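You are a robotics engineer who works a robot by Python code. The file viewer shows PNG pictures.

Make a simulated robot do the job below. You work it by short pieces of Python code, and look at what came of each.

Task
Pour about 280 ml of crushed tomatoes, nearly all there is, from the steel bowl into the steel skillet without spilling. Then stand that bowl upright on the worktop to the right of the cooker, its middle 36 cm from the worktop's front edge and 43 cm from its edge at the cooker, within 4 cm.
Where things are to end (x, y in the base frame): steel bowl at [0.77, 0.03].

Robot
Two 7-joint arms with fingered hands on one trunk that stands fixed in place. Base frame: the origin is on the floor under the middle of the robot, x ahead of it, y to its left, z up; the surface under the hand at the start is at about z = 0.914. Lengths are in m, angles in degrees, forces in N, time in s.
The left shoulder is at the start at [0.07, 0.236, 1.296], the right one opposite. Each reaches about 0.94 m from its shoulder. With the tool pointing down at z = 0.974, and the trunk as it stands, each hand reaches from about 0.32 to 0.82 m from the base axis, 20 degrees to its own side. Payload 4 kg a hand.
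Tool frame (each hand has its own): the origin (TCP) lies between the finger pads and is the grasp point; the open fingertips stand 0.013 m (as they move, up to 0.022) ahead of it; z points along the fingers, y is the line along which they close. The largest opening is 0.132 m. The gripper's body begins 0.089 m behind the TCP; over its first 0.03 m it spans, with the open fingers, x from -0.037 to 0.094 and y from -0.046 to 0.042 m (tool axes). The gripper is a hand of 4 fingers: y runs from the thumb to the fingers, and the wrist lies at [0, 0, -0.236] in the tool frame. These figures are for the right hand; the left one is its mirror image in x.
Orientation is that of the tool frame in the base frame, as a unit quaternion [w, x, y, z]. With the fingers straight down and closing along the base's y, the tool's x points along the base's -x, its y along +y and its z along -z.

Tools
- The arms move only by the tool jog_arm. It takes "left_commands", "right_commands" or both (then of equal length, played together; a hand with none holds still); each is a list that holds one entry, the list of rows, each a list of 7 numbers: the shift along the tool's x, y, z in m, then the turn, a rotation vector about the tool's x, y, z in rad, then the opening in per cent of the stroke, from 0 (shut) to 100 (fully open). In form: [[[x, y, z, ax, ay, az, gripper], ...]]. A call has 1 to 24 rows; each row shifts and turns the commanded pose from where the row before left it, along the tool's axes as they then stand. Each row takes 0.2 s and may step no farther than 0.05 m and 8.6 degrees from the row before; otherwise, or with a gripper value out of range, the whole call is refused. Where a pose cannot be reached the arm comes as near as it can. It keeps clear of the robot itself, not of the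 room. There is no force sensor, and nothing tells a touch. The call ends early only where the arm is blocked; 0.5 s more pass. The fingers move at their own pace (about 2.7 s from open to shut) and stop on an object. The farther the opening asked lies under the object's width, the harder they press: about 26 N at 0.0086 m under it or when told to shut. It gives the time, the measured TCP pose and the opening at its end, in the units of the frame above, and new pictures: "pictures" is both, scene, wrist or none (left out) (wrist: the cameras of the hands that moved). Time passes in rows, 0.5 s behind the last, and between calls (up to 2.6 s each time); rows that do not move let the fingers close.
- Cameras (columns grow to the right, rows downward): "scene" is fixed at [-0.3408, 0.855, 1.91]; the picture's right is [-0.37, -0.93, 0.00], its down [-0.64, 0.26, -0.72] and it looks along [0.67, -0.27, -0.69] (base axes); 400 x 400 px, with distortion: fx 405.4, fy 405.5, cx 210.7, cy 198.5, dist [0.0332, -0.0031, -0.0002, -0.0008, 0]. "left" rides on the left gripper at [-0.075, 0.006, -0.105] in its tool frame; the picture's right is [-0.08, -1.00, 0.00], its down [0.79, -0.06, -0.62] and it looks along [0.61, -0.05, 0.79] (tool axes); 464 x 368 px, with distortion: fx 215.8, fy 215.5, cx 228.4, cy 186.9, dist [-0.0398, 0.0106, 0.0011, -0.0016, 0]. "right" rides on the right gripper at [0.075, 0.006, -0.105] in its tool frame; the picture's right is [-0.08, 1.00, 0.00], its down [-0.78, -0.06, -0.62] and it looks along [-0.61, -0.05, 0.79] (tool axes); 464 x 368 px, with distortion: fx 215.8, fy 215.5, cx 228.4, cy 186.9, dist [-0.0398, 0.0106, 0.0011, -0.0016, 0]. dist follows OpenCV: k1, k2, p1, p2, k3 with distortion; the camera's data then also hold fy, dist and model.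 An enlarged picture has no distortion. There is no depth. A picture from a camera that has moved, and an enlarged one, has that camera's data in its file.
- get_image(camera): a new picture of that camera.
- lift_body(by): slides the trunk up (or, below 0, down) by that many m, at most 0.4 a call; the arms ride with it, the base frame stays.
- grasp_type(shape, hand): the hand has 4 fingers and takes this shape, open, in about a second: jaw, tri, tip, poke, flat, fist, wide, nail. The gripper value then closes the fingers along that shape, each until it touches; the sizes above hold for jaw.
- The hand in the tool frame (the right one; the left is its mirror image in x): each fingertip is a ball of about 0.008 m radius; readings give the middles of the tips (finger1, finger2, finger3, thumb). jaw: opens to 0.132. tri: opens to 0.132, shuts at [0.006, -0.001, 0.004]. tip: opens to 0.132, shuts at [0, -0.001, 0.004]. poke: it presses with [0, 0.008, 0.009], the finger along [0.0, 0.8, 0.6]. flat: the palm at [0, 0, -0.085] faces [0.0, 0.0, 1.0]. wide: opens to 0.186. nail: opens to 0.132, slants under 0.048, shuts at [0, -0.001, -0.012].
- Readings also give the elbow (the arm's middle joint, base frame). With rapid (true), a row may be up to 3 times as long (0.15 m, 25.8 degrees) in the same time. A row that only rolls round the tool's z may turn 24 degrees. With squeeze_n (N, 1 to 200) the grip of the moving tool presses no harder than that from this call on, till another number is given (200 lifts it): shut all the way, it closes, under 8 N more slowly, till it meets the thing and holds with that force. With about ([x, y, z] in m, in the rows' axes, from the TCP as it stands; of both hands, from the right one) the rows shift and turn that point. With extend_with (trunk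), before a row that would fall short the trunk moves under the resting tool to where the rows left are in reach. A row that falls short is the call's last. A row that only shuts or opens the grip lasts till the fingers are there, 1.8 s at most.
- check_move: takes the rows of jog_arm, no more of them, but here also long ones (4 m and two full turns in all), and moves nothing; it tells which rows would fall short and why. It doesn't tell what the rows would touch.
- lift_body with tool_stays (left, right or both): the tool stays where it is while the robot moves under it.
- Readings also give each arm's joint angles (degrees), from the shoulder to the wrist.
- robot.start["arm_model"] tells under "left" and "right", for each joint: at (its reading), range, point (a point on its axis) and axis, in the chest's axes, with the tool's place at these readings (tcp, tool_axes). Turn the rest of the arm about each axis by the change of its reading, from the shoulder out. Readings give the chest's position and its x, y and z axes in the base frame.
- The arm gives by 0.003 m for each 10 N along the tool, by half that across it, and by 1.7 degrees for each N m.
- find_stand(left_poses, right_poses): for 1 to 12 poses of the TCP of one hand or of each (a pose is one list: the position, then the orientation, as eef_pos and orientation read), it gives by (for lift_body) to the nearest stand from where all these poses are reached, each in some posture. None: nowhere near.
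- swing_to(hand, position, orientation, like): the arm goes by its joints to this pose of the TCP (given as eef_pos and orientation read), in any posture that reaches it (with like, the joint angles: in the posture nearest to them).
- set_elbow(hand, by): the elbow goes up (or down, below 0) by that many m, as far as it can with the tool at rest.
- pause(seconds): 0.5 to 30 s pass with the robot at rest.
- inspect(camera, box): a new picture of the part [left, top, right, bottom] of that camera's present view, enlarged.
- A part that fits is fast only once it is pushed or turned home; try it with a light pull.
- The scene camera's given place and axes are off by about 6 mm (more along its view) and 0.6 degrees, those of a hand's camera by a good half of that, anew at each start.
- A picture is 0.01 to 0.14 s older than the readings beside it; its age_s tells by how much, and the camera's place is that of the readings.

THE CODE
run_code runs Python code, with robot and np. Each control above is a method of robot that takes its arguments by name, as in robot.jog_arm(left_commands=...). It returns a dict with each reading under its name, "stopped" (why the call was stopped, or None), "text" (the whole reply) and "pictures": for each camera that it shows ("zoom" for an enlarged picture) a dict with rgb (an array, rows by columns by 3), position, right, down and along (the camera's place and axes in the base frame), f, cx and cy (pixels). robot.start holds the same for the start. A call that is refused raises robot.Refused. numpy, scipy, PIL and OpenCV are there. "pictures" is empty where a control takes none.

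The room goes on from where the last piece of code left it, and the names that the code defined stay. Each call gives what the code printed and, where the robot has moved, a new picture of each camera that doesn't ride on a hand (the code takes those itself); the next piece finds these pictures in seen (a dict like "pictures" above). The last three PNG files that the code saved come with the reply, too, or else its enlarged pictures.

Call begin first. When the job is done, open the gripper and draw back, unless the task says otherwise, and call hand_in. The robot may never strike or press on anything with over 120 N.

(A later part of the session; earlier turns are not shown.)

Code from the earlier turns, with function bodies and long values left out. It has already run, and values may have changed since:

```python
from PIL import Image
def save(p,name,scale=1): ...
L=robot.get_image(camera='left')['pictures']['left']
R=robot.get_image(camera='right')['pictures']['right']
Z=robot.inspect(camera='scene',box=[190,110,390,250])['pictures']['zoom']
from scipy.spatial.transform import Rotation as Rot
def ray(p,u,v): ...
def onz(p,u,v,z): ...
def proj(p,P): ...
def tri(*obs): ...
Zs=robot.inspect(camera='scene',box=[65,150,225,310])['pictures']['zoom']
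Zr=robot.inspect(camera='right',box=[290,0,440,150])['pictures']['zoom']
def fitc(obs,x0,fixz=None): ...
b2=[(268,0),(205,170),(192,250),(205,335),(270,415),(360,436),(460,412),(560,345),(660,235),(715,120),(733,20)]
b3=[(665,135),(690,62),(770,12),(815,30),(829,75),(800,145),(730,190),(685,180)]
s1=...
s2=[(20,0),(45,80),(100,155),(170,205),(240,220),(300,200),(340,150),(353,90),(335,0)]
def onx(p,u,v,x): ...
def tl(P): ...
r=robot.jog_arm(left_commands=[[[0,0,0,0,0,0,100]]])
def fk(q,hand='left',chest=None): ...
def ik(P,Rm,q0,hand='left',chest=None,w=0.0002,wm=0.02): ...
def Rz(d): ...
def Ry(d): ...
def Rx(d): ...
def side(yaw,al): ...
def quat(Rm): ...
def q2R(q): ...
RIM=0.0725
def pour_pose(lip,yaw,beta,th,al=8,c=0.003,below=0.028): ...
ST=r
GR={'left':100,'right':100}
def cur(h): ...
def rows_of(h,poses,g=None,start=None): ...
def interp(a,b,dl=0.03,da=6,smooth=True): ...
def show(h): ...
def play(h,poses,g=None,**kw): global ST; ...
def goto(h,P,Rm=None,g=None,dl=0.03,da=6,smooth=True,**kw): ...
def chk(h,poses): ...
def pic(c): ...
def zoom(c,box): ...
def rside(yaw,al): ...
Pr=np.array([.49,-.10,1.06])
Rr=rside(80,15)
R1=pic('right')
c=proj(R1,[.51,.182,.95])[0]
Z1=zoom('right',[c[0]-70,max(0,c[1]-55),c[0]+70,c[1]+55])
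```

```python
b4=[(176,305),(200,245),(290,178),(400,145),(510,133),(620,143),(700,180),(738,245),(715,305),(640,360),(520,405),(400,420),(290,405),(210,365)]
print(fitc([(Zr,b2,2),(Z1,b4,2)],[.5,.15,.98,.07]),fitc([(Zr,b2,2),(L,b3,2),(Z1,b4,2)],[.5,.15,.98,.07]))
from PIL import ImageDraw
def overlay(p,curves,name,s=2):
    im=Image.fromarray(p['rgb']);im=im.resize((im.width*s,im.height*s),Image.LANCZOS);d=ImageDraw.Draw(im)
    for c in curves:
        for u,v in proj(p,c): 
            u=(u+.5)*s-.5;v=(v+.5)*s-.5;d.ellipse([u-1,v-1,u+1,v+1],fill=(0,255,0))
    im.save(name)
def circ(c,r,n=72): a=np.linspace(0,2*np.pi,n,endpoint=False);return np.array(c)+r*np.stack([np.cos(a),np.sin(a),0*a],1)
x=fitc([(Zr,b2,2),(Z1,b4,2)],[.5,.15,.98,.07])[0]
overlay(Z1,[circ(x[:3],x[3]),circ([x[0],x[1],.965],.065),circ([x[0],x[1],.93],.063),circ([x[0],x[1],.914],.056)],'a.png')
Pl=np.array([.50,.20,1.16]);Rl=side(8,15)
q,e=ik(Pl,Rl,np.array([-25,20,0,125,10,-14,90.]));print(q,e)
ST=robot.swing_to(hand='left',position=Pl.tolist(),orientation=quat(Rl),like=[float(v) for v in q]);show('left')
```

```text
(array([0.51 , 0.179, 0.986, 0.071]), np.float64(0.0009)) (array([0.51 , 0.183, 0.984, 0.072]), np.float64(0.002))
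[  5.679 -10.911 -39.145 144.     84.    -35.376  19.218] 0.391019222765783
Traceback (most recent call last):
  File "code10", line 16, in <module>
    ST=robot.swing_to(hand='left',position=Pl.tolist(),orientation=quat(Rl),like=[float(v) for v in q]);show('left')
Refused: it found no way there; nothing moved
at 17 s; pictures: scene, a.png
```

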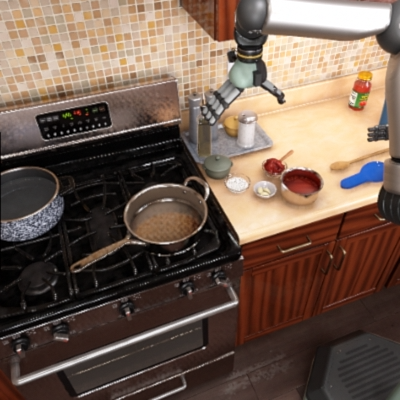

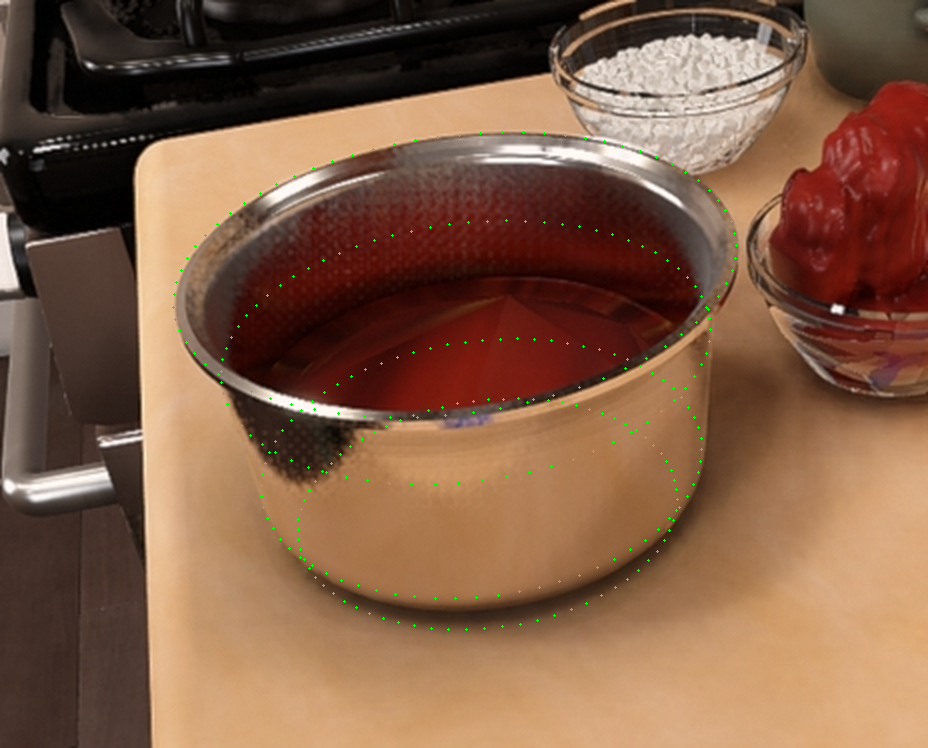

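```python
for dz in (0.08,0.14):
    ch=[0.004,0.0019,1.2956+dz];print('dz',dz)
    q=np.array([-25,20,0,125,10,-14,90.])
    seq=[('above',np.array([.495,.18,1.07]),side(8,8)),('grasp',np.array([.507,.18,.955]),side(8,8)),('lift',np.array([.507,.18,1.08]),side(8,8)),('mid',np.array([.49,.42,1.10]),side(15,8))]
    for th in (0,30,60,90,120): seq.append((th,)+pour_pose([.51,.665,1.04+0.09*max(0,1-th/60)],22,-60,th))
    for nm,P,Rm in seq:
        q,e=ik(P,Rm,q,chest=ch);print('  ',nm,q.round(0),round(e,3),fk(q,chest=ch)[2][3])
    q,e=ik(np.array([.767,.03,.955]),side(0,8),np.array([20,0,0,80,10,-14,90.]),chest=ch);print('   place',q.round(0),round(e,3),fk(q,chest=ch)[2][3])
```

```text
dz 0.08
   above [-26.   8. -30. 131.  41. -16.  76.] 0.0 [-0.056  0.269  1.052]
   grasp [-21.  12. -32. 110.  42.  -4.  92.] 0.0 [-0.03   0.294  1.047]
   lift [-19.  14. -36. 131.  49. -19.  76.] 0.0 [-0.019  0.3    1.045]
   mid [-38.  36.   4. 134.  28. -25. 116.] 0.0 [-0.079  0.44   1.136]
   0 [-32.  29.  50. 104. -19.  -5. 134.] 0.0 [-0.066  0.428  1.118]
   30 [-26.  30.  54. 109. -33. -28. 112.] 0.0 [-0.04   0.432  1.109]
   60 [-22.  35.  44. 113. -28. -53.  90.] 0.0 [-0.012  0.453  1.115]
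   90 [-19.  56.  24. 113. -23. -77.  87.] 0.0 [0.036 0.531 1.193]
   120 [ 11.  66. -16. 105. -28. -97.  81.] 0.0 [0.128 0.549 1.233]
   place [ 22.  -8. -32.  58.  31.  -3.  99.] 0.0 [0.221 0.171 1.069]
dz 0.14
   above [-27.   9. -28. 121.  38.  -8.  83.] 0.0 [-0.06   0.273  1.114]
   grasp [-20.  10. -31.  98.  40.   4.  97.] 0.0 [-0.023  0.28   1.102]
   lift [-21.  15. -35. 121.  46. -12.  85.] 0.0 [-0.027  0.306  1.108]
   mid [-36.  36.  -3. 125.  33. -17. 117.] 0.0 [-0.072  0.438  1.19 ]
   0 [-33.  31.  41.  97. -10.   2. 132.] 0.0 [-0.068  0.431  1.182]
   30 [-29.  29.  47. 104. -22. -22. 107.] 0.0 [-0.052  0.426  1.17 ]
   60 [-25.  33.  37. 108. -12. -47.  81.] 0.0 [-0.025  0.442  1.171]
   90 [-23.  60.  11. 109.   2. -73.  78.] 0.0 [0.032 0.54  1.27 ]
   120 [ 19.  69. -38. 100. -12. -93.  81.] 0.0 [0.139 0.554 1.311]
   place [ 25. -13. -23.  41.  27.  12.  98.] 0.0 [0.237 0.143 1.144]
at 17 s; pictures: none, as the robot has not moved
```

```python
ST=robot.lift_body(by=0.11,tool_stays='right');show('left');show('right')
ch=ST['chest position']
for Pl,Rl in ((np.array([.50,.40,1.15]),side(15,15)),(np.array([.50,.50,1.22]),side(20,25))):
    q,e=ik(Pl,Rl,np.array([-25,20,0,125,10,-14,90.]),chest=ch);print(q,e)
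    q0=np.array(ST['left_joint angles'])
    for s in np.linspace(0,1,9):
        p,Rm,pts=fk(q0+(q-q0)*s,chest=ch);print('  ',p,Rm[:,2],pts[3])
def ony(p,u,v,y):
    o,d=ray(p,u,v); return o+d*(y-o[1])/d[1]
S=pic('scene')
print('cabinet', [onz(S,215,40,z) for z in (1.37,1.42)],[onz(S,180,5,z) for z in (1.37,1.42)])
```

```text
left t 18.8 pos [0.4602, 0.4461, 1.4466] z [-0.002 -0.002 -1.   ] y [-0.     1.    -0.002] w 0.1861 q [152.0, -5.0, 116.2, 84.2, 84.0, 62.7, -67.2] elb [0.2455, 0.2337, 1.7032] chest [0.004, -0.0011, 1.4024] stopped None
right t 18.8 pos [0.489, -0.0988, 1.0589] z [ 0.168  0.952 -0.256] y [ 0.985 -0.174 -0.002] w 0.1321 q [52.8, 64.1, -87.6, 105.2, -8.8, 31.9, 140.2] elb [0.2147, -0.5327, 1.298] chest [0.004, -0.0011, 1.4024] stopped None
[-29.539  19.545  14.962 139.412   4.688 -41.383 113.009] 0.00037360411823119874
   [0.455 0.444 1.446] [ 0.001 -0.001 -1.   ] [0.245 0.231 1.704]
   [0.418 0.536 1.296] [-0.185  0.038 -0.982] [0.344 0.252 1.618]
   [0.308 0.642 1.215] [-0.411  0.239 -0.88 ] [0.402 0.271 1.501]
   [0.187 0.736 1.247] [-0.63   0.517 -0.58 ] [0.412 0.289 1.373]
   [0.143 0.787 1.37 ] [-0.652  0.754 -0.08 ] [0.375 0.305 1.25 ]
   [0.223 0.772 1.49 ] [-0.327  0.853  0.406] [0.294 0.32  1.151]
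   [0.385 0.69  1.5  ] [0.255 0.774 0.58 ] [0.184 0.333 1.089]
   [0.513 0.556 1.365] [0.78  0.546 0.305] [0.058 0.345 1.073]
   [0.5  0.4  1.15] [ 0.933  0.25  -0.259] [-0.064  0.357  1.105]
[  2.148  22.813  49.316 135.927 -84.    -55.582 172.   ] 0.022182922153273006
   [0.455 0.444 1.446] [ 0.001 -0.001 -1.   ] [0.245 0.231 1.704]
   [0.446 0.56  1.305] [-0.089  0.118 -0.989] [0.33  0.254 1.634]
   [0.338 0.703 1.234] [-0.31   0.429 -0.849] [0.387 0.276 1.542]
   [0.2   0.813 1.296] [-0.547  0.729 -0.413] [0.411 0.297 1.437]
   [0.151 0.841 1.461] [-0.497  0.836  0.233] [0.4   0.317 1.331]
   [0.246 0.78  1.602] [-0.031  0.71   0.704] [0.357 0.337 1.235]
   [0.417 0.667 1.594] [0.591 0.468 0.656] [0.287 0.355 1.159]
   [0.528 0.56  1.43 ] [0.944 0.297 0.147] [0.199 0.373 1.111]
   [0.5   0.5   1.219] [ 0.856  0.311 -0.414] [0.102 0.39  1.093]
cabinet [array([0.85 , 0.362, 1.37 ]), array([0.739, 0.407, 1.42 ])] [array([1.186, 0.365, 1.37 ]), array([1.045, 0.41 , 1.42 ])]
at 19 s; pictures: scene
```

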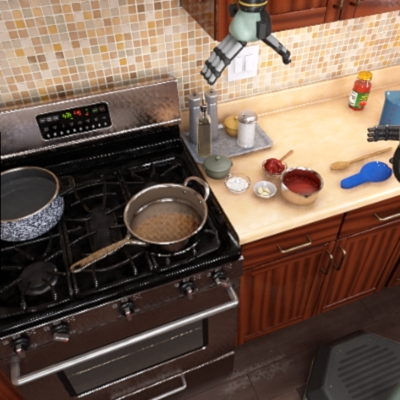

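```python
chk('left',[([.50,.58,1.32],side(30,70)),([.55,.62,1.28],side(40,35)),([.55,.62,1.22],side(35,10)),([.52,.42,1.15],side(15,10)),([.495,.19,1.09],side(8,8)),([.50,.18,.96],side(8,8))]);
```

```text
left hand would fall short: row 5, 6 (row 5: joint 2, 3 at its end (1 is at the shoulder); short by 0.123 m and 4.0 degrees; another posture of the arm reaches the last pose; with extend_with the robot looks for a place from which the rows are in reach)
left fingertips at the last pose, as now bent (base frame): [[0.477, 0.283, 0.983], [0.474, 0.282, 0.961], [0.471, 0.282, 0.938], [0.499, 0.081, 0.961]]
at 19 s; pictures: scene
```

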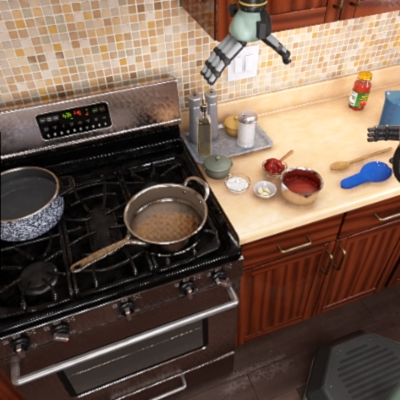

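```python
goto('left',[.48,.58,1.36],side(25,75),da=8)
Pl,Rl=np.array([.50,.56,1.24]),side(28,10)
ch=ST['chest position']
q,e=ik(Pl,Rl,np.array([-20,30,10,125,10,-30,100.]),chest=ch,w=0.002);print(q,e,fk(q,chest=ch)[2][3])
try:
    ST=robot.swing_to(hand='left',position=Pl.tolist(),orientation=quat(Rl),like=[float(v) for v in q]);show('left')
except robot.Refused as ex: print(ex)
```

```text
left t 21.5 pos [0.4803, 0.5836, 1.3597] z [ 0.232  0.11  -0.967] y [-0.42   0.907  0.002] w 0.1861 q [144.0, 1.4, 108.4, 93.0, 60.1, 38.3, -76.4] elb [0.2839, 0.277, 1.6815] chest [0.0039, 0.0002, 1.4065] stopped None
[-25.766  30.523  35.683 133.434  -6.137 -45.675 132.759] 0.024655080348945937 [-0.034  0.426  1.135]
left t 29.7 pos [0.5004, 0.5601, 1.2404] z [ 0.868  0.467 -0.169] y [-0.473  0.881  0.002] w 0.1861 q [-48.8, 53.8, 35.6, 134.0, 14.4, -46.3, 147.3] elb [-0.0577, 0.5282, 1.263] chest [0.0026, 0.0006, 1.4058] stopped None
at 30 s; pictures: scene
```

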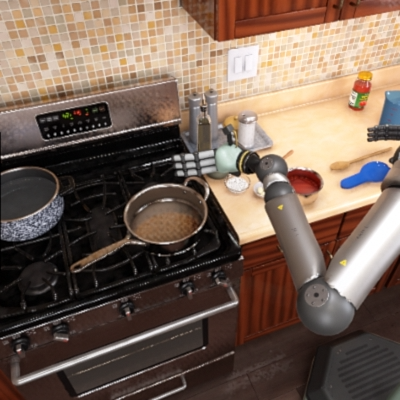

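```python
L1=pic('left');save(L1,'a.png',2)
seq=[([.50,.40,1.13],side(15,8)),([.495,.18,1.07],side(8,8)),([.507,.18,.955],side(8,8)),([.507,.18,1.08],side(8,8)),([.49,.42,1.10],side(15,8))]
pp=[pour_pose([.51,.665,1.04+0.09*max(0,1-th/60)],22,-60,th) for th in (0,30,60,90,120)]
seq+=pp+pp[-2::-1]+[([.49,.42,1.10],side(15,8)),([.55,.15,1.10],side(5,8)),([.767,.03,1.06],side(0,8)),([.767,.03,.955],side(0,8))]
chk('left',seq);
```

```text
every row is in reach
left fingertips at the last pose, as now bent (base frame): [[0.754, 0.13, 0.98], [0.751, 0.13, 0.957], [0.748, 0.13, 0.934], [0.747, -0.073, 0.958]]
at 30 s; pictures: scene, a.png
```

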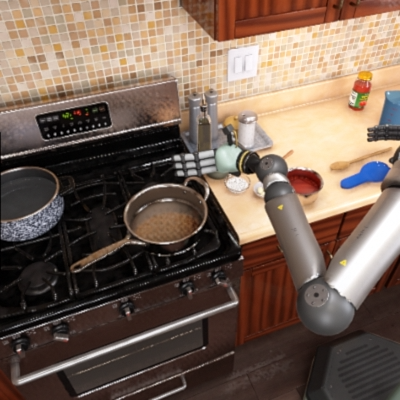

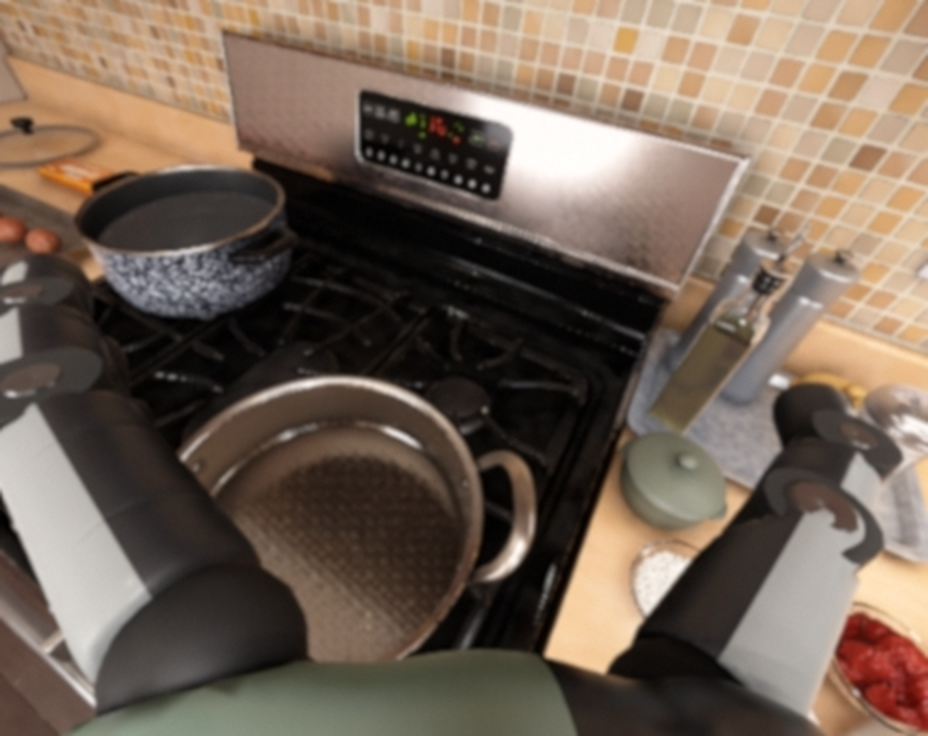

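```python
s3=[(180,450),(240,400),(330,376),(410,393),(465,445),(485,515),(468,585),(410,652)]
print(fitc([(L1,s3,2),(L,s2,2)],[.5,.6,1.0,.12]),fitc([(Zs,s1,2),(L1,s3,2),(L,s2,2)],[.5,.6,1.0,.12]))
print('helper handle',tri((L1,530/2,520/2),(Zs,700/2,170/2)), 'long handle tip',onz(Zs,30/2,595/2,1.03),onz(Zs,30/2,595/2,1.06))
goto('left',[.50,.40,1.14],side(15,8))
L2=pic('left')
goto('left',[.49,.18,1.07],side(8,8))
L3=pic('left');R2=pic('right')
save(L2,'a.png',2);overlay(L3,[circ([.51,.181,.984],.0715)],'b.png');save(R2,'c.png',2)
```

```text
(array([0.508, 0.667, 1.013, 0.128]), np.float64(0.0014)) (array([0.508, 0.661, 1.024, 0.125]), np.float64(0.0026))
helper handle (array([0.557, 0.516, 1.05 ]), [np.float64(0.003209238937414085), np.float64(0.0032092389374139807)]) long handle tip [0.394 0.957 1.03 ] [0.369 0.954 1.06 ]
left t 32.0 pos [0.5, 0.3988, 1.1392] z [ 0.956  0.253 -0.148] y [-0.256  0.967 -0.003] w 0.1861 q [-34.7, 38.1, -1.7, 135.6, 33.9, -29.2, 112.6] elb [-0.0579, 0.4493, 1.1619] chest [0.0029, -0.0002, 1.4058] stopped None
left t 35.3 pos [0.4869, 0.1802, 1.0706] z [ 0.983  0.133 -0.13 ] y [-0.134  0.991  0.002] w 0.1861 q [-26.7, 11.7, -31.3, 127.4, 41.8, -11.1, 80.7] elb [-0.0615, 0.2892, 1.0862] chest [0.0022, -0.0016, 1.4053] stopped None
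at 35 s; pictures: scene, a.png, b.png, c.png
```

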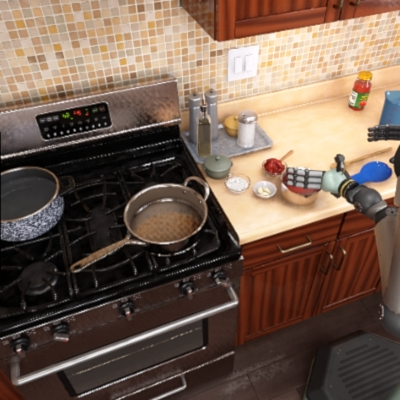

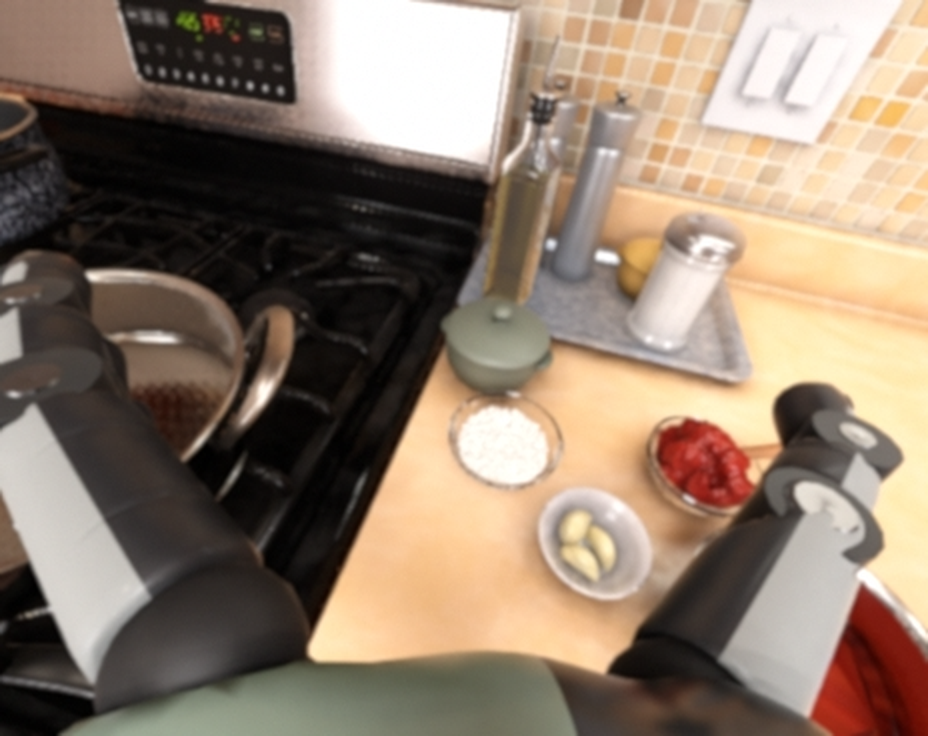

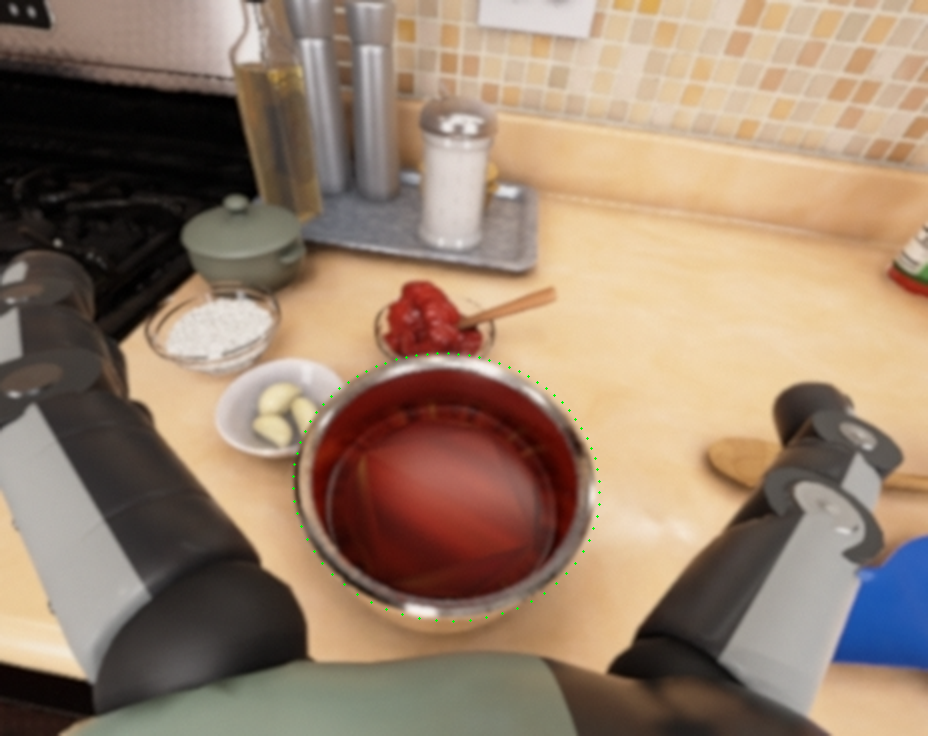

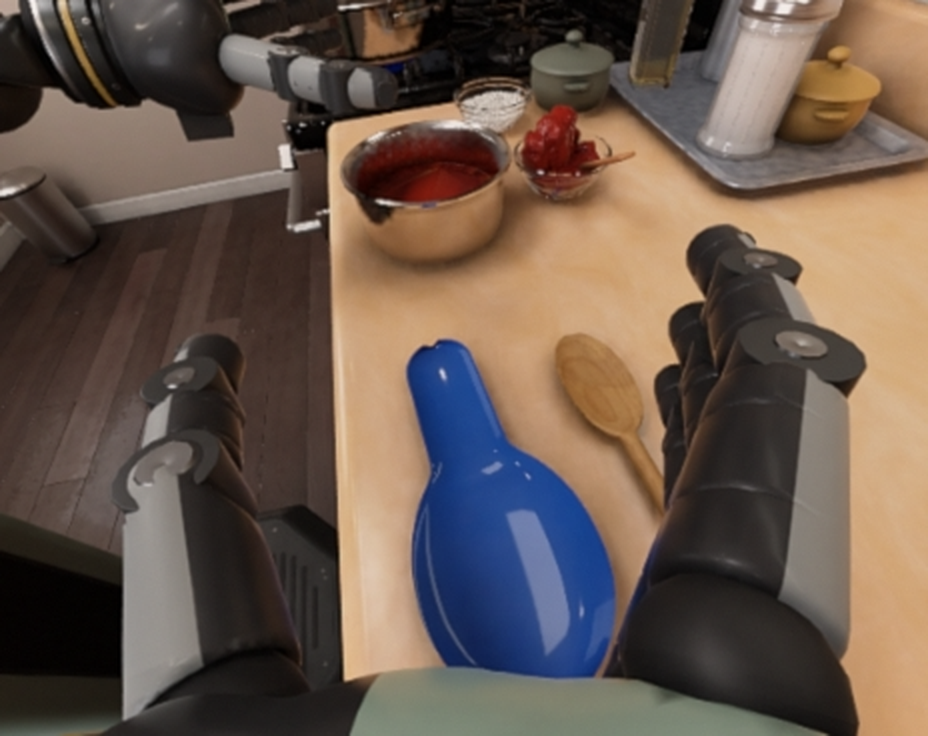

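```python
b5=[(297,480),(312,420),(360,375),(440,355),(520,374),(575,425),(595,490),(575,555),(520,600),(440,618),(370,598),(320,550)]
print(fitc([(L3,b5,2),(L,b3,2)],[.5,.15,.98,.07]),fitc([(L3,b5,2)],[.5,.15,.98,.07],.984),fitc([(L3,b5,2),(Z1,b4,2),(Zr,b2,2),(L,b3,2)],[.5,.15,.98,.07]))
print('spoon tip',tri((L3,555/2,294/2),(R2,635/2,155/2)),'tray',tri((L3,525/2,268/2),(R2,738/2,188/2)))
goto('left',[.492,.180,1.0],side(8,7),dl=0.02)
goto('left',[.492,.180,.962],side(8,7),dl=0.012)
L4=pic('left');overlay(L4,[circ([.51,.182,.984],.0715)],'a.png')
Z2=zoom('right',[100,20,300,180]);save(Z2,'b.png',2)
Z3=zoom('scene',[250,140,360,250]);save(Z3,'c.png',2)
```

```text
(array([0.512, 0.183, 0.98 , 0.072]), np.float64(0.0012)) (array([0.51 , 0.182, 0.949, 0.07 ]), np.float64(0.0005)) (array([0.511, 0.182, 0.984, 0.071]), np.float64(0.0019))
spoon tip (array([0.67 , 0.127, 0.982]), [np.float64(0.004383050258918474), np.float64(0.004383050258918367)]) tray (array([0.796, 0.143, 0.925]), [np.float64(0.004096077655870477), np.float64(0.004096077655870732)])
left t 36.9 pos [0.4922, 0.1818, 0.9995] z [ 0.982  0.143 -0.127] y [-0.144  0.99   0.001] w 0.1861 q [-25.3, 11.4, -30.6, 114.1, 40.6, -2.3, 89.4] elb [-0.056, 0.2895, 1.0831] chest [0.0024, -0.0016, 1.4053] stopped None
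left t 38.7 pos [0.4931, 0.179, 0.9612] z [ 0.983  0.136 -0.125] y [-0.137  0.991 -0.001] w 0.1861 q [-24.2, 10.5, -30.1, 106.8, 39.5, 2.4, 93.2] elb [-0.0454, 0.2839, 1.0826] chest [0.0023, -0.0016, 1.4053] stopped None
at 39 s; pictures: scene, a.png, b.png, c.png
```

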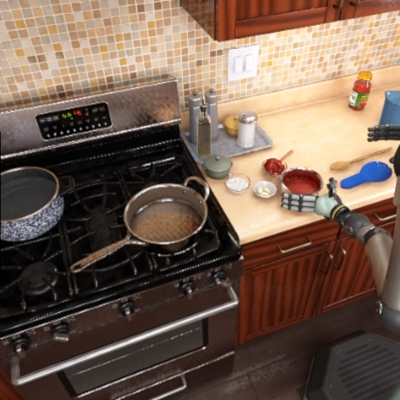

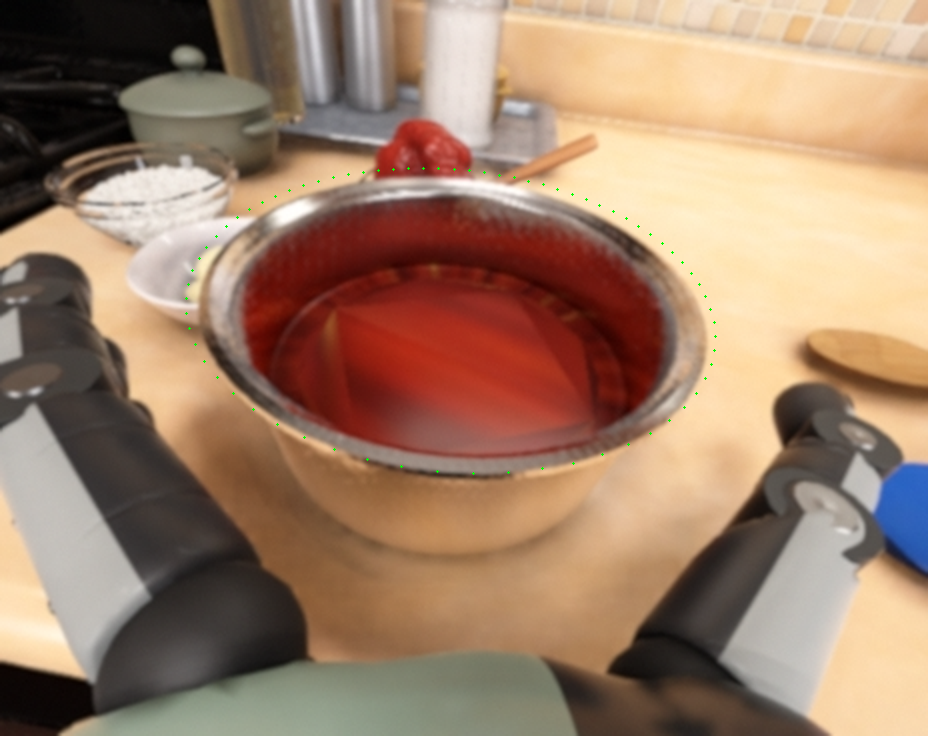

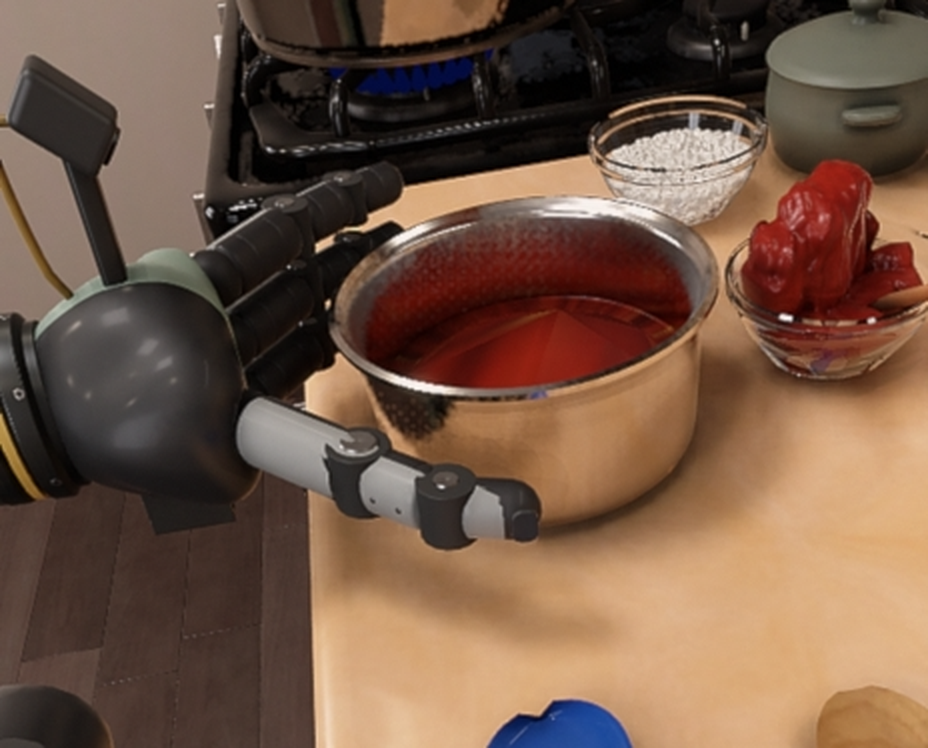

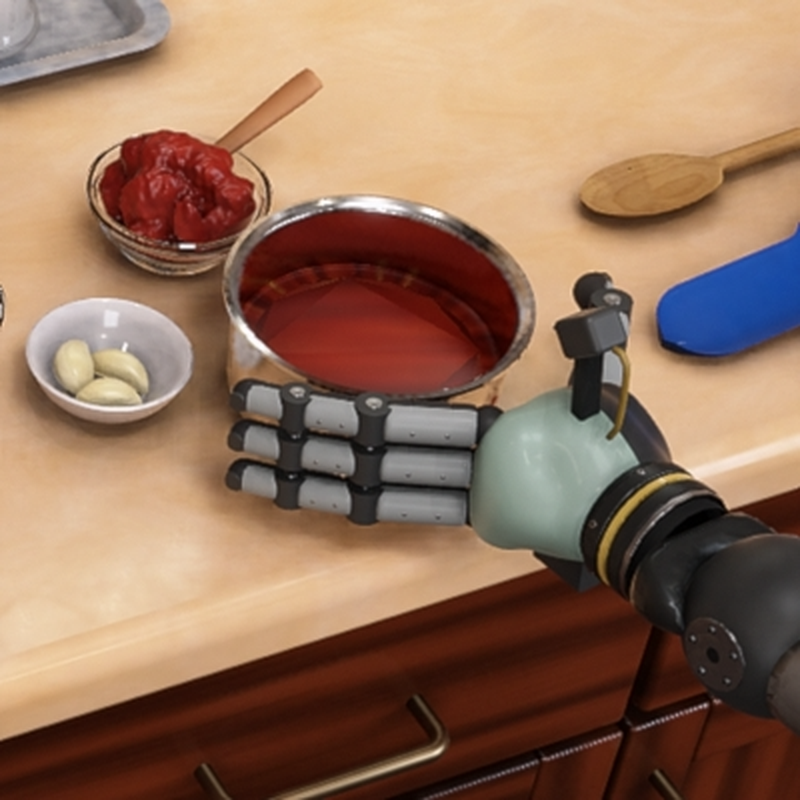

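```python
b6=[(198,305),(215,255),(270,210),(350,184),(440,176),(540,192),(630,232),(690,290),(708,345),(685,400),(620,445),(530,472),(440,476),(350,458),(270,417),(218,360)]
print(fitc([(L4,b6,2),(L3,b5,2)],[.5,.15,.98,.07]),fitc([(L4,b6,2),(L3,b5,2),(L,b3,2)],[.5,.15,.98,.07]),fitc([(L4,b6,2)],[.5,.15,.98,.07]))
x=fitc([(L4,b6,2),(L3,b5,2),(L,b3,2)],[.5,.15,.98,.07])[0]
for z in (.918,.922,.926): print(z,fitc([(L4,[(300,485),(350,528),(450,553),(540,533),(590,495)],2)],[.5,.18,.92,.06],z))
overlay(L4,[circ(x[:3],x[3]),circ([x[0],x[1],.965],.064),circ([x[0],x[1],.945],.063),circ([x[0],x[1],.93],.061),circ([x[0],x[1],.918],.052)],'a.png')
P,Rm=cur('left')
tips=np.array(ST['left_fingertips'])@Rm.T+P
overlay(Z2,[tips,circ(x[:3],x[3])],'b.png')
```

```text
(array([0.513, 0.182, 0.98 , 0.072]), np.float64(0.0005)) (array([0.512, 0.182, 0.98 , 0.072]), np.float64(0.001)) (array([0.398, 0.171, 1.049, 0.   ]), np.float64(0.0))
0.918 (array([0.519, 0.183, 0.92 , 0.068]), np.float64(0.0001))
0.922 (array([0.516, 0.182, 0.92 , 0.066]), np.float64(0.0001))
0.926 (array([0.512, 0.182, 0.953, 0.064]), np.float64(0.0001))
at 39 s; pictures: a.png, b.png
```

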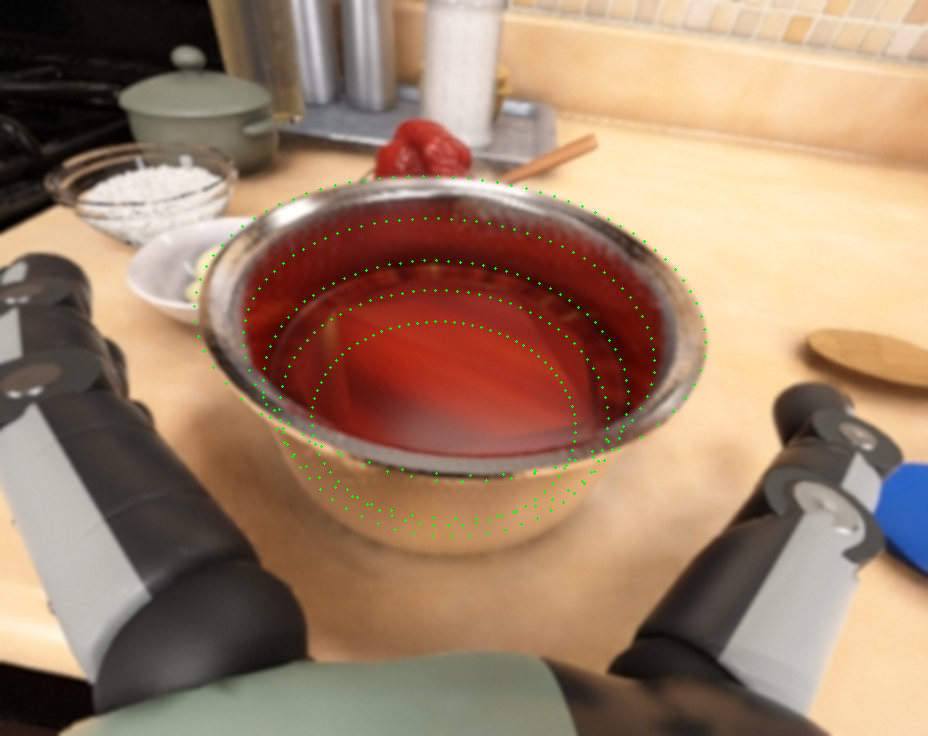

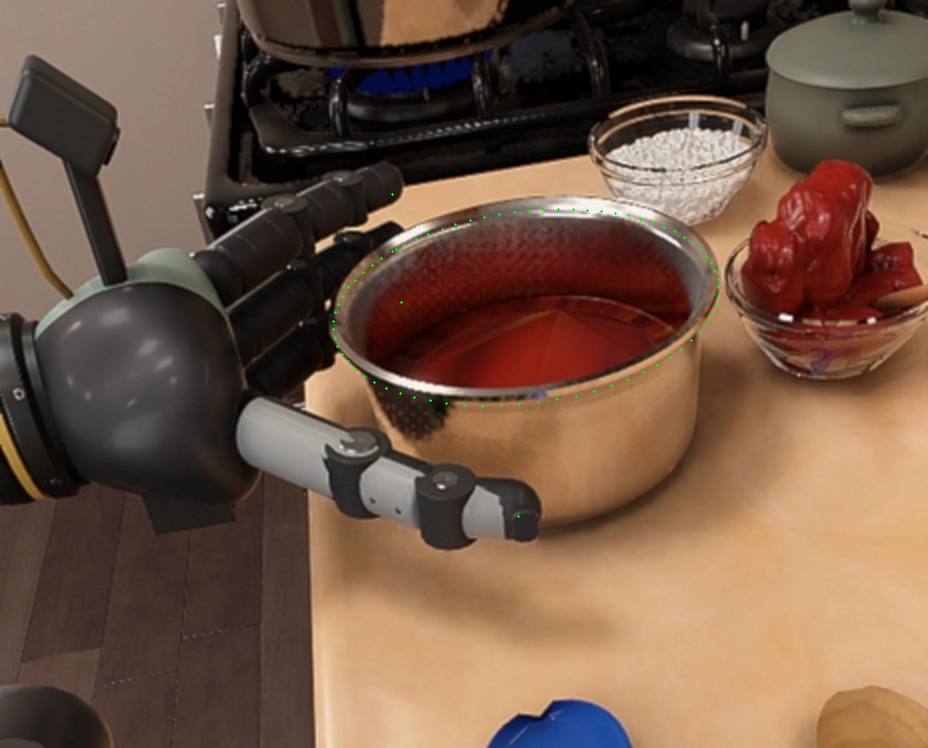

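```python
goto('left',[.5105,.182,.9525],side(8,6),dl=0.008)
P,Rm=cur('left')
play('left',[(np.array([.5105,.182,.9525]),side(8,6))],g=82)
print(ST['left_fingertips'])
L5=pic('left');save(L5,'a.png',2)
Z2=zoom('right',[110,30,290,170]);save(Z2,'b.png',2)
Z3=zoom('scene',[255,145,345,235]);save(Z3,'c.png',2)
```

```text
left t 39.9 pos [0.511, 0.1823, 0.9525] z [ 0.985  0.135 -0.103] y [-0.136  0.991 -0.001] w 0.1861 q [-21.2, 10.3, -29.8, 102.7, 39.3, 3.6, 95.3] elb [-0.0275, 0.2854, 1.0745] chest [0.0025, -0.0015, 1.4053] stopped None
left t 40.6 pos [0.5109, 0.1824, 0.9523] z [ 0.985  0.136 -0.109] y [-0.137  0.991  0.   ] w 0.1625 q [-21.2, 10.3, -29.8, 102.7, 39.2, 3.6, 95.3] elb [-0.0275, 0.2854, 1.0745] chest [0.0024, -0.0016, 1.4053] stopped None
[[-0.0231, 0.0897, -0.0047], [-0.0005, 0.0908, -0.0056], [0.0222, 0.0894, -0.0042], [0.0002, -0.0929, -0.0094]]
at 41 s; pictures: scene, a.png, b.png, c.png
```

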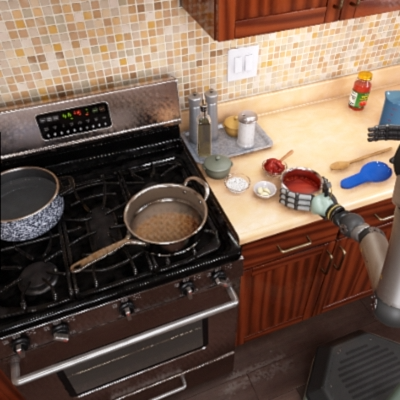

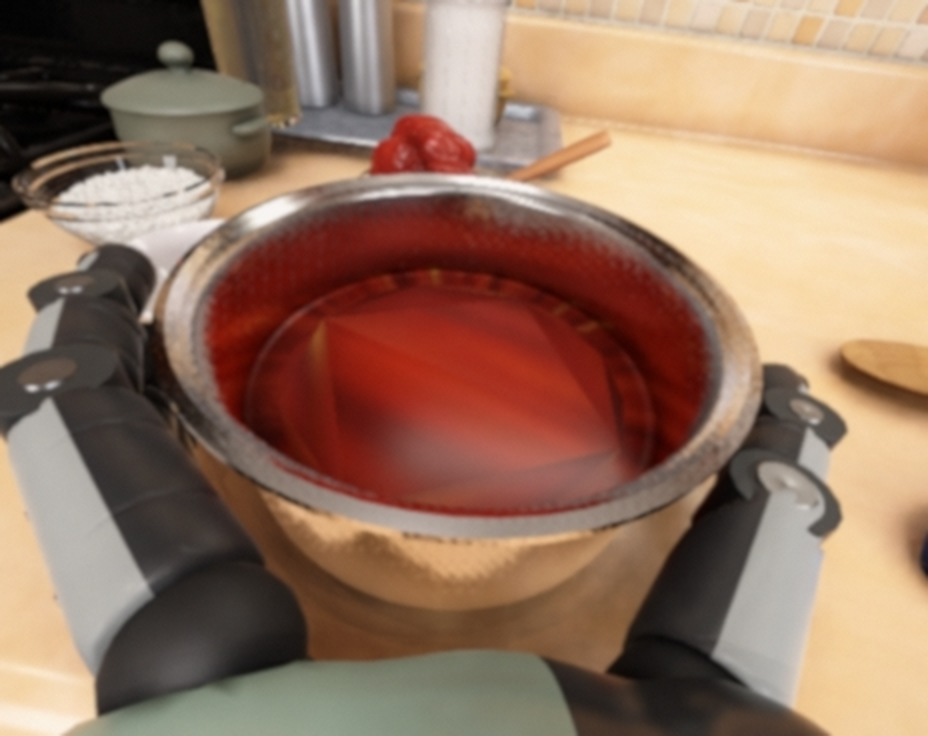

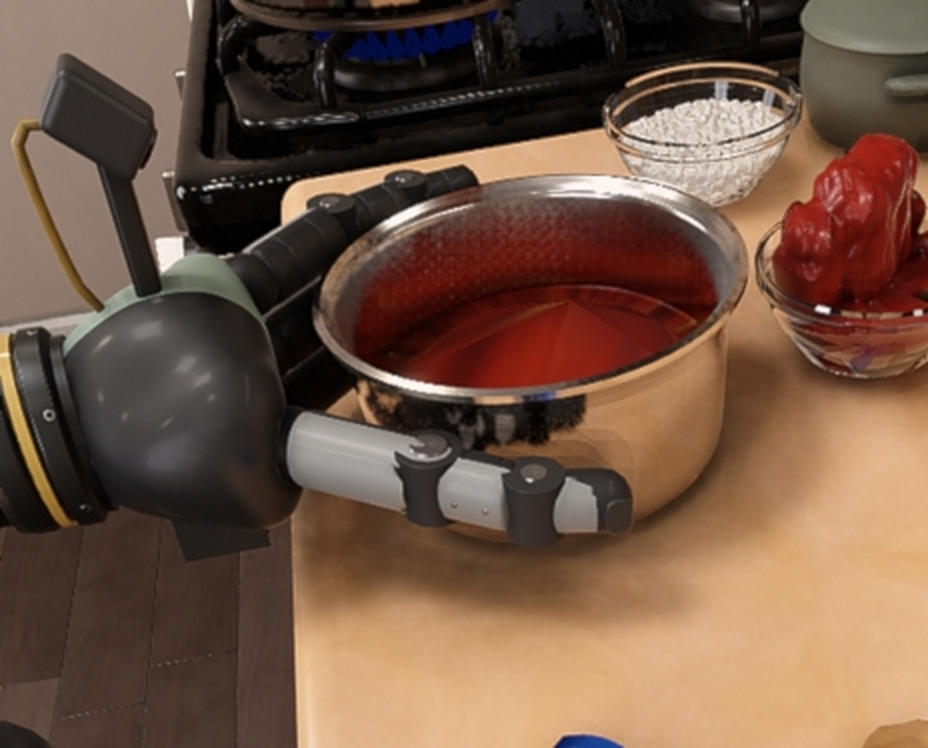

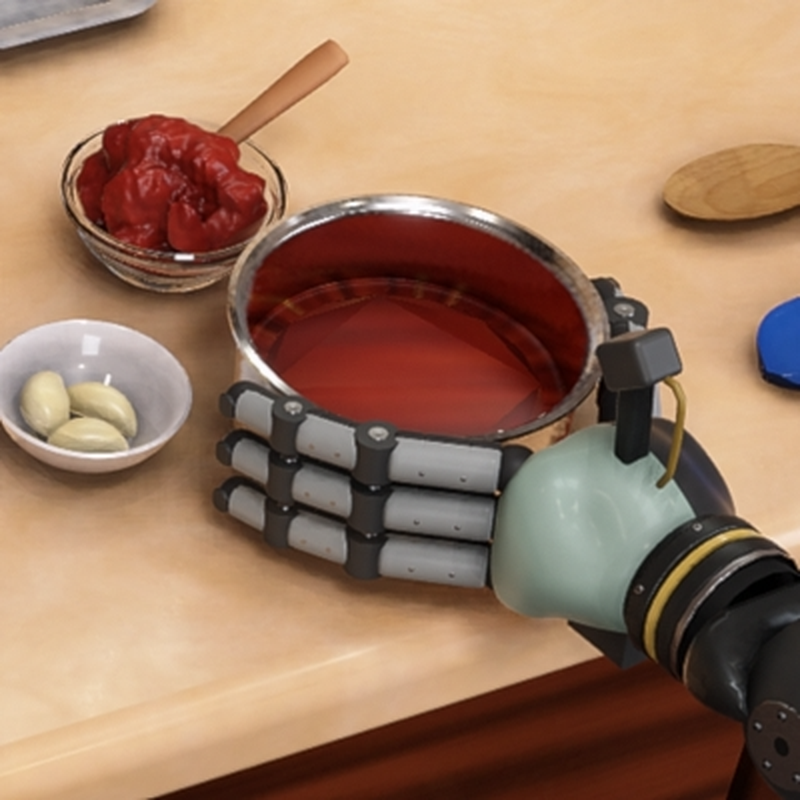

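```python
G=(np.array([.5105,.182,.9525]),side(8,6))
play('left',[G]*4,g=0)
print(ST['left_fingertips'])
L6=pic('left');overlay(L6,[circ([.512,.182,.9805],.0718)],'a.png')
Z2=zoom('right',[110,30,290,170]);save(Z2,'b.png',2)
Z3=zoom('scene',[255,145,345,235]);save(Z3,'c.png',2)
```

```text
left t 42.3 pos [0.5092, 0.1823, 0.9532] z [ 0.985  0.142 -0.098] y [-0.142  0.99   0.003] w 0.1399 q [-21.2, 10.0, -29.8, 102.3, 39.7, 4.5, 95.1] elb [-0.0287, 0.2799, 1.0742] chest [0.0021, -0.0016, 1.4053] stopped None
[[-0.0221, 0.0829, -0.0004], [-0.0006, 0.0778, 0.0033], [0.0229, 0.0729, 0.0052], [0.0004, -0.0779, 0.0016]]
at 42 s; pictures: scene, a.png, b.png, c.png
```

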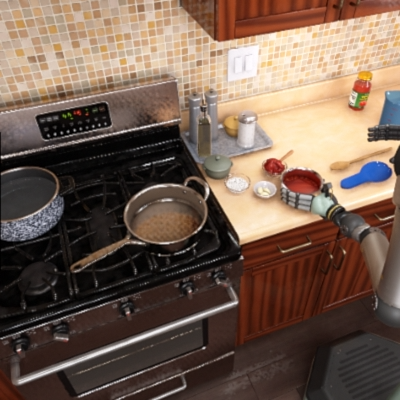

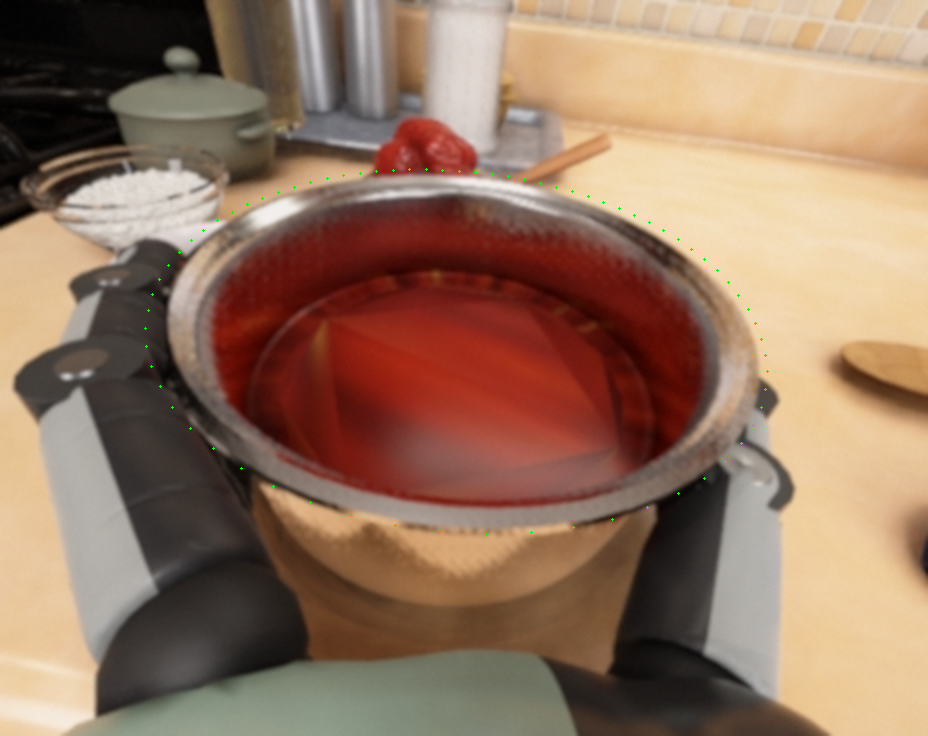

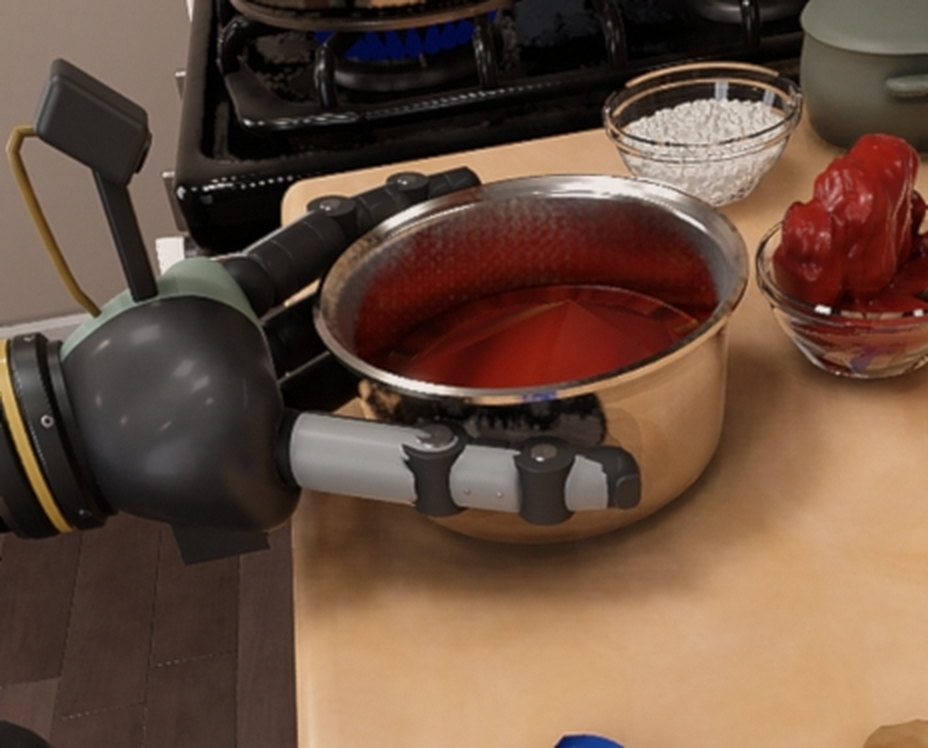

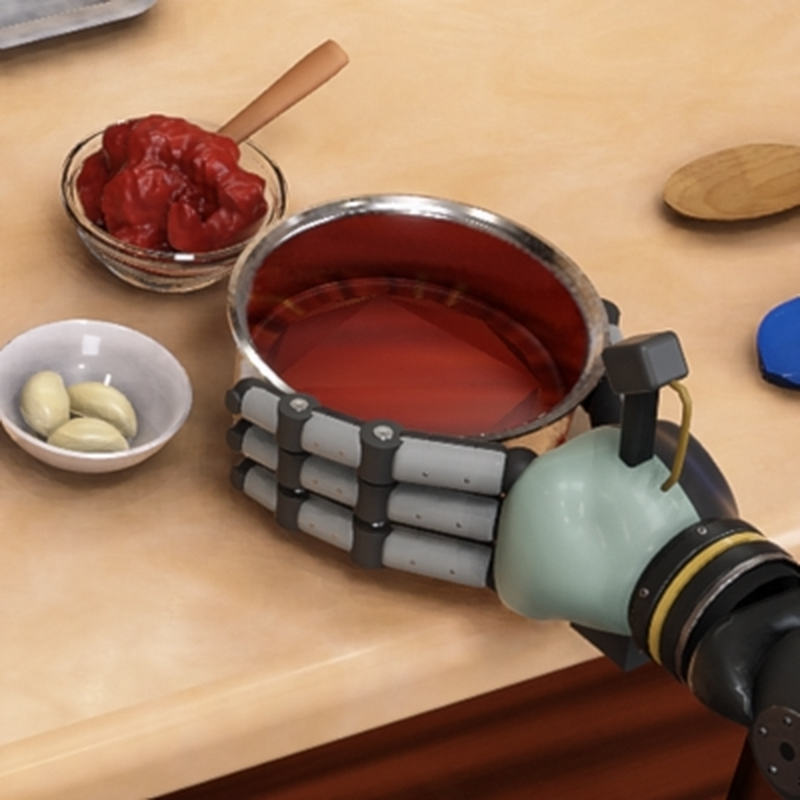

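```python
Gm=cur('left')
goto('left',Gm[0]+[0,0,.011],Gm[1],dl=0.004)
print(ST['left_fingertips'])
L7=pic('left')
ST=robot.pause(seconds=4);show('left');print(ST['left_fingertips'])
L8=pic('left')
def cmp(ps,name,box=(50,60,410,320),s=2):
    ims=[Image.fromarray(p['rgb']).crop(box) for p in ps];w,h=ims[0].size
    o=Image.new('RGB',(w*len(ims),h))
    for i,m in enumerate(ims):o.paste(m,(i*w,0))
    o.resize((int(o.width*s),int(o.height*s)),Image.LANCZOS).save(name)
cmp([L6,L7,L8],'a.png',s=1.6)
Z2=zoom('right',[110,30,290,170]);save(Z2,'b.png',2)
```

```text
left t 43.8 pos [0.5093, 0.1813, 0.9639] z [ 0.985  0.142 -0.098] y [-0.142  0.99   0.003] w 0.1319 q [-21.6, 10.2, -30.0, 104.4, 39.7, 3.2, 94.0] elb [-0.0322, 0.281, 1.0746] chest [0.0029, -0.0016, 1.4061] stopped None
[[-0.0226, 0.0769, 0.0024], [0.0005, 0.0723, 0.0047], [0.0231, 0.071, 0.0061], [-0.0002, -0.0728, 0.0035]]
left t 47.8 pos [0.5106, 0.1807, 0.9649] z [ 0.985  0.142 -0.098] y [-0.142  0.99   0.003] w 0.1298 q [-21.7, 10.3, -29.9, 104.6, 39.7, 3.2, 94.1] elb [-0.0348, 0.2811, 1.0746] chest [0.0029, -0.0016, 1.4061] stopped None
[[-0.023, 0.0753, 0.0032], [0.0005, 0.0723, 0.0047], [0.0231, 0.0698, 0.0059], [-0.0006, -0.0723, 0.0044]]
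at 48 s; pictures: scene, a.png, b.png
```

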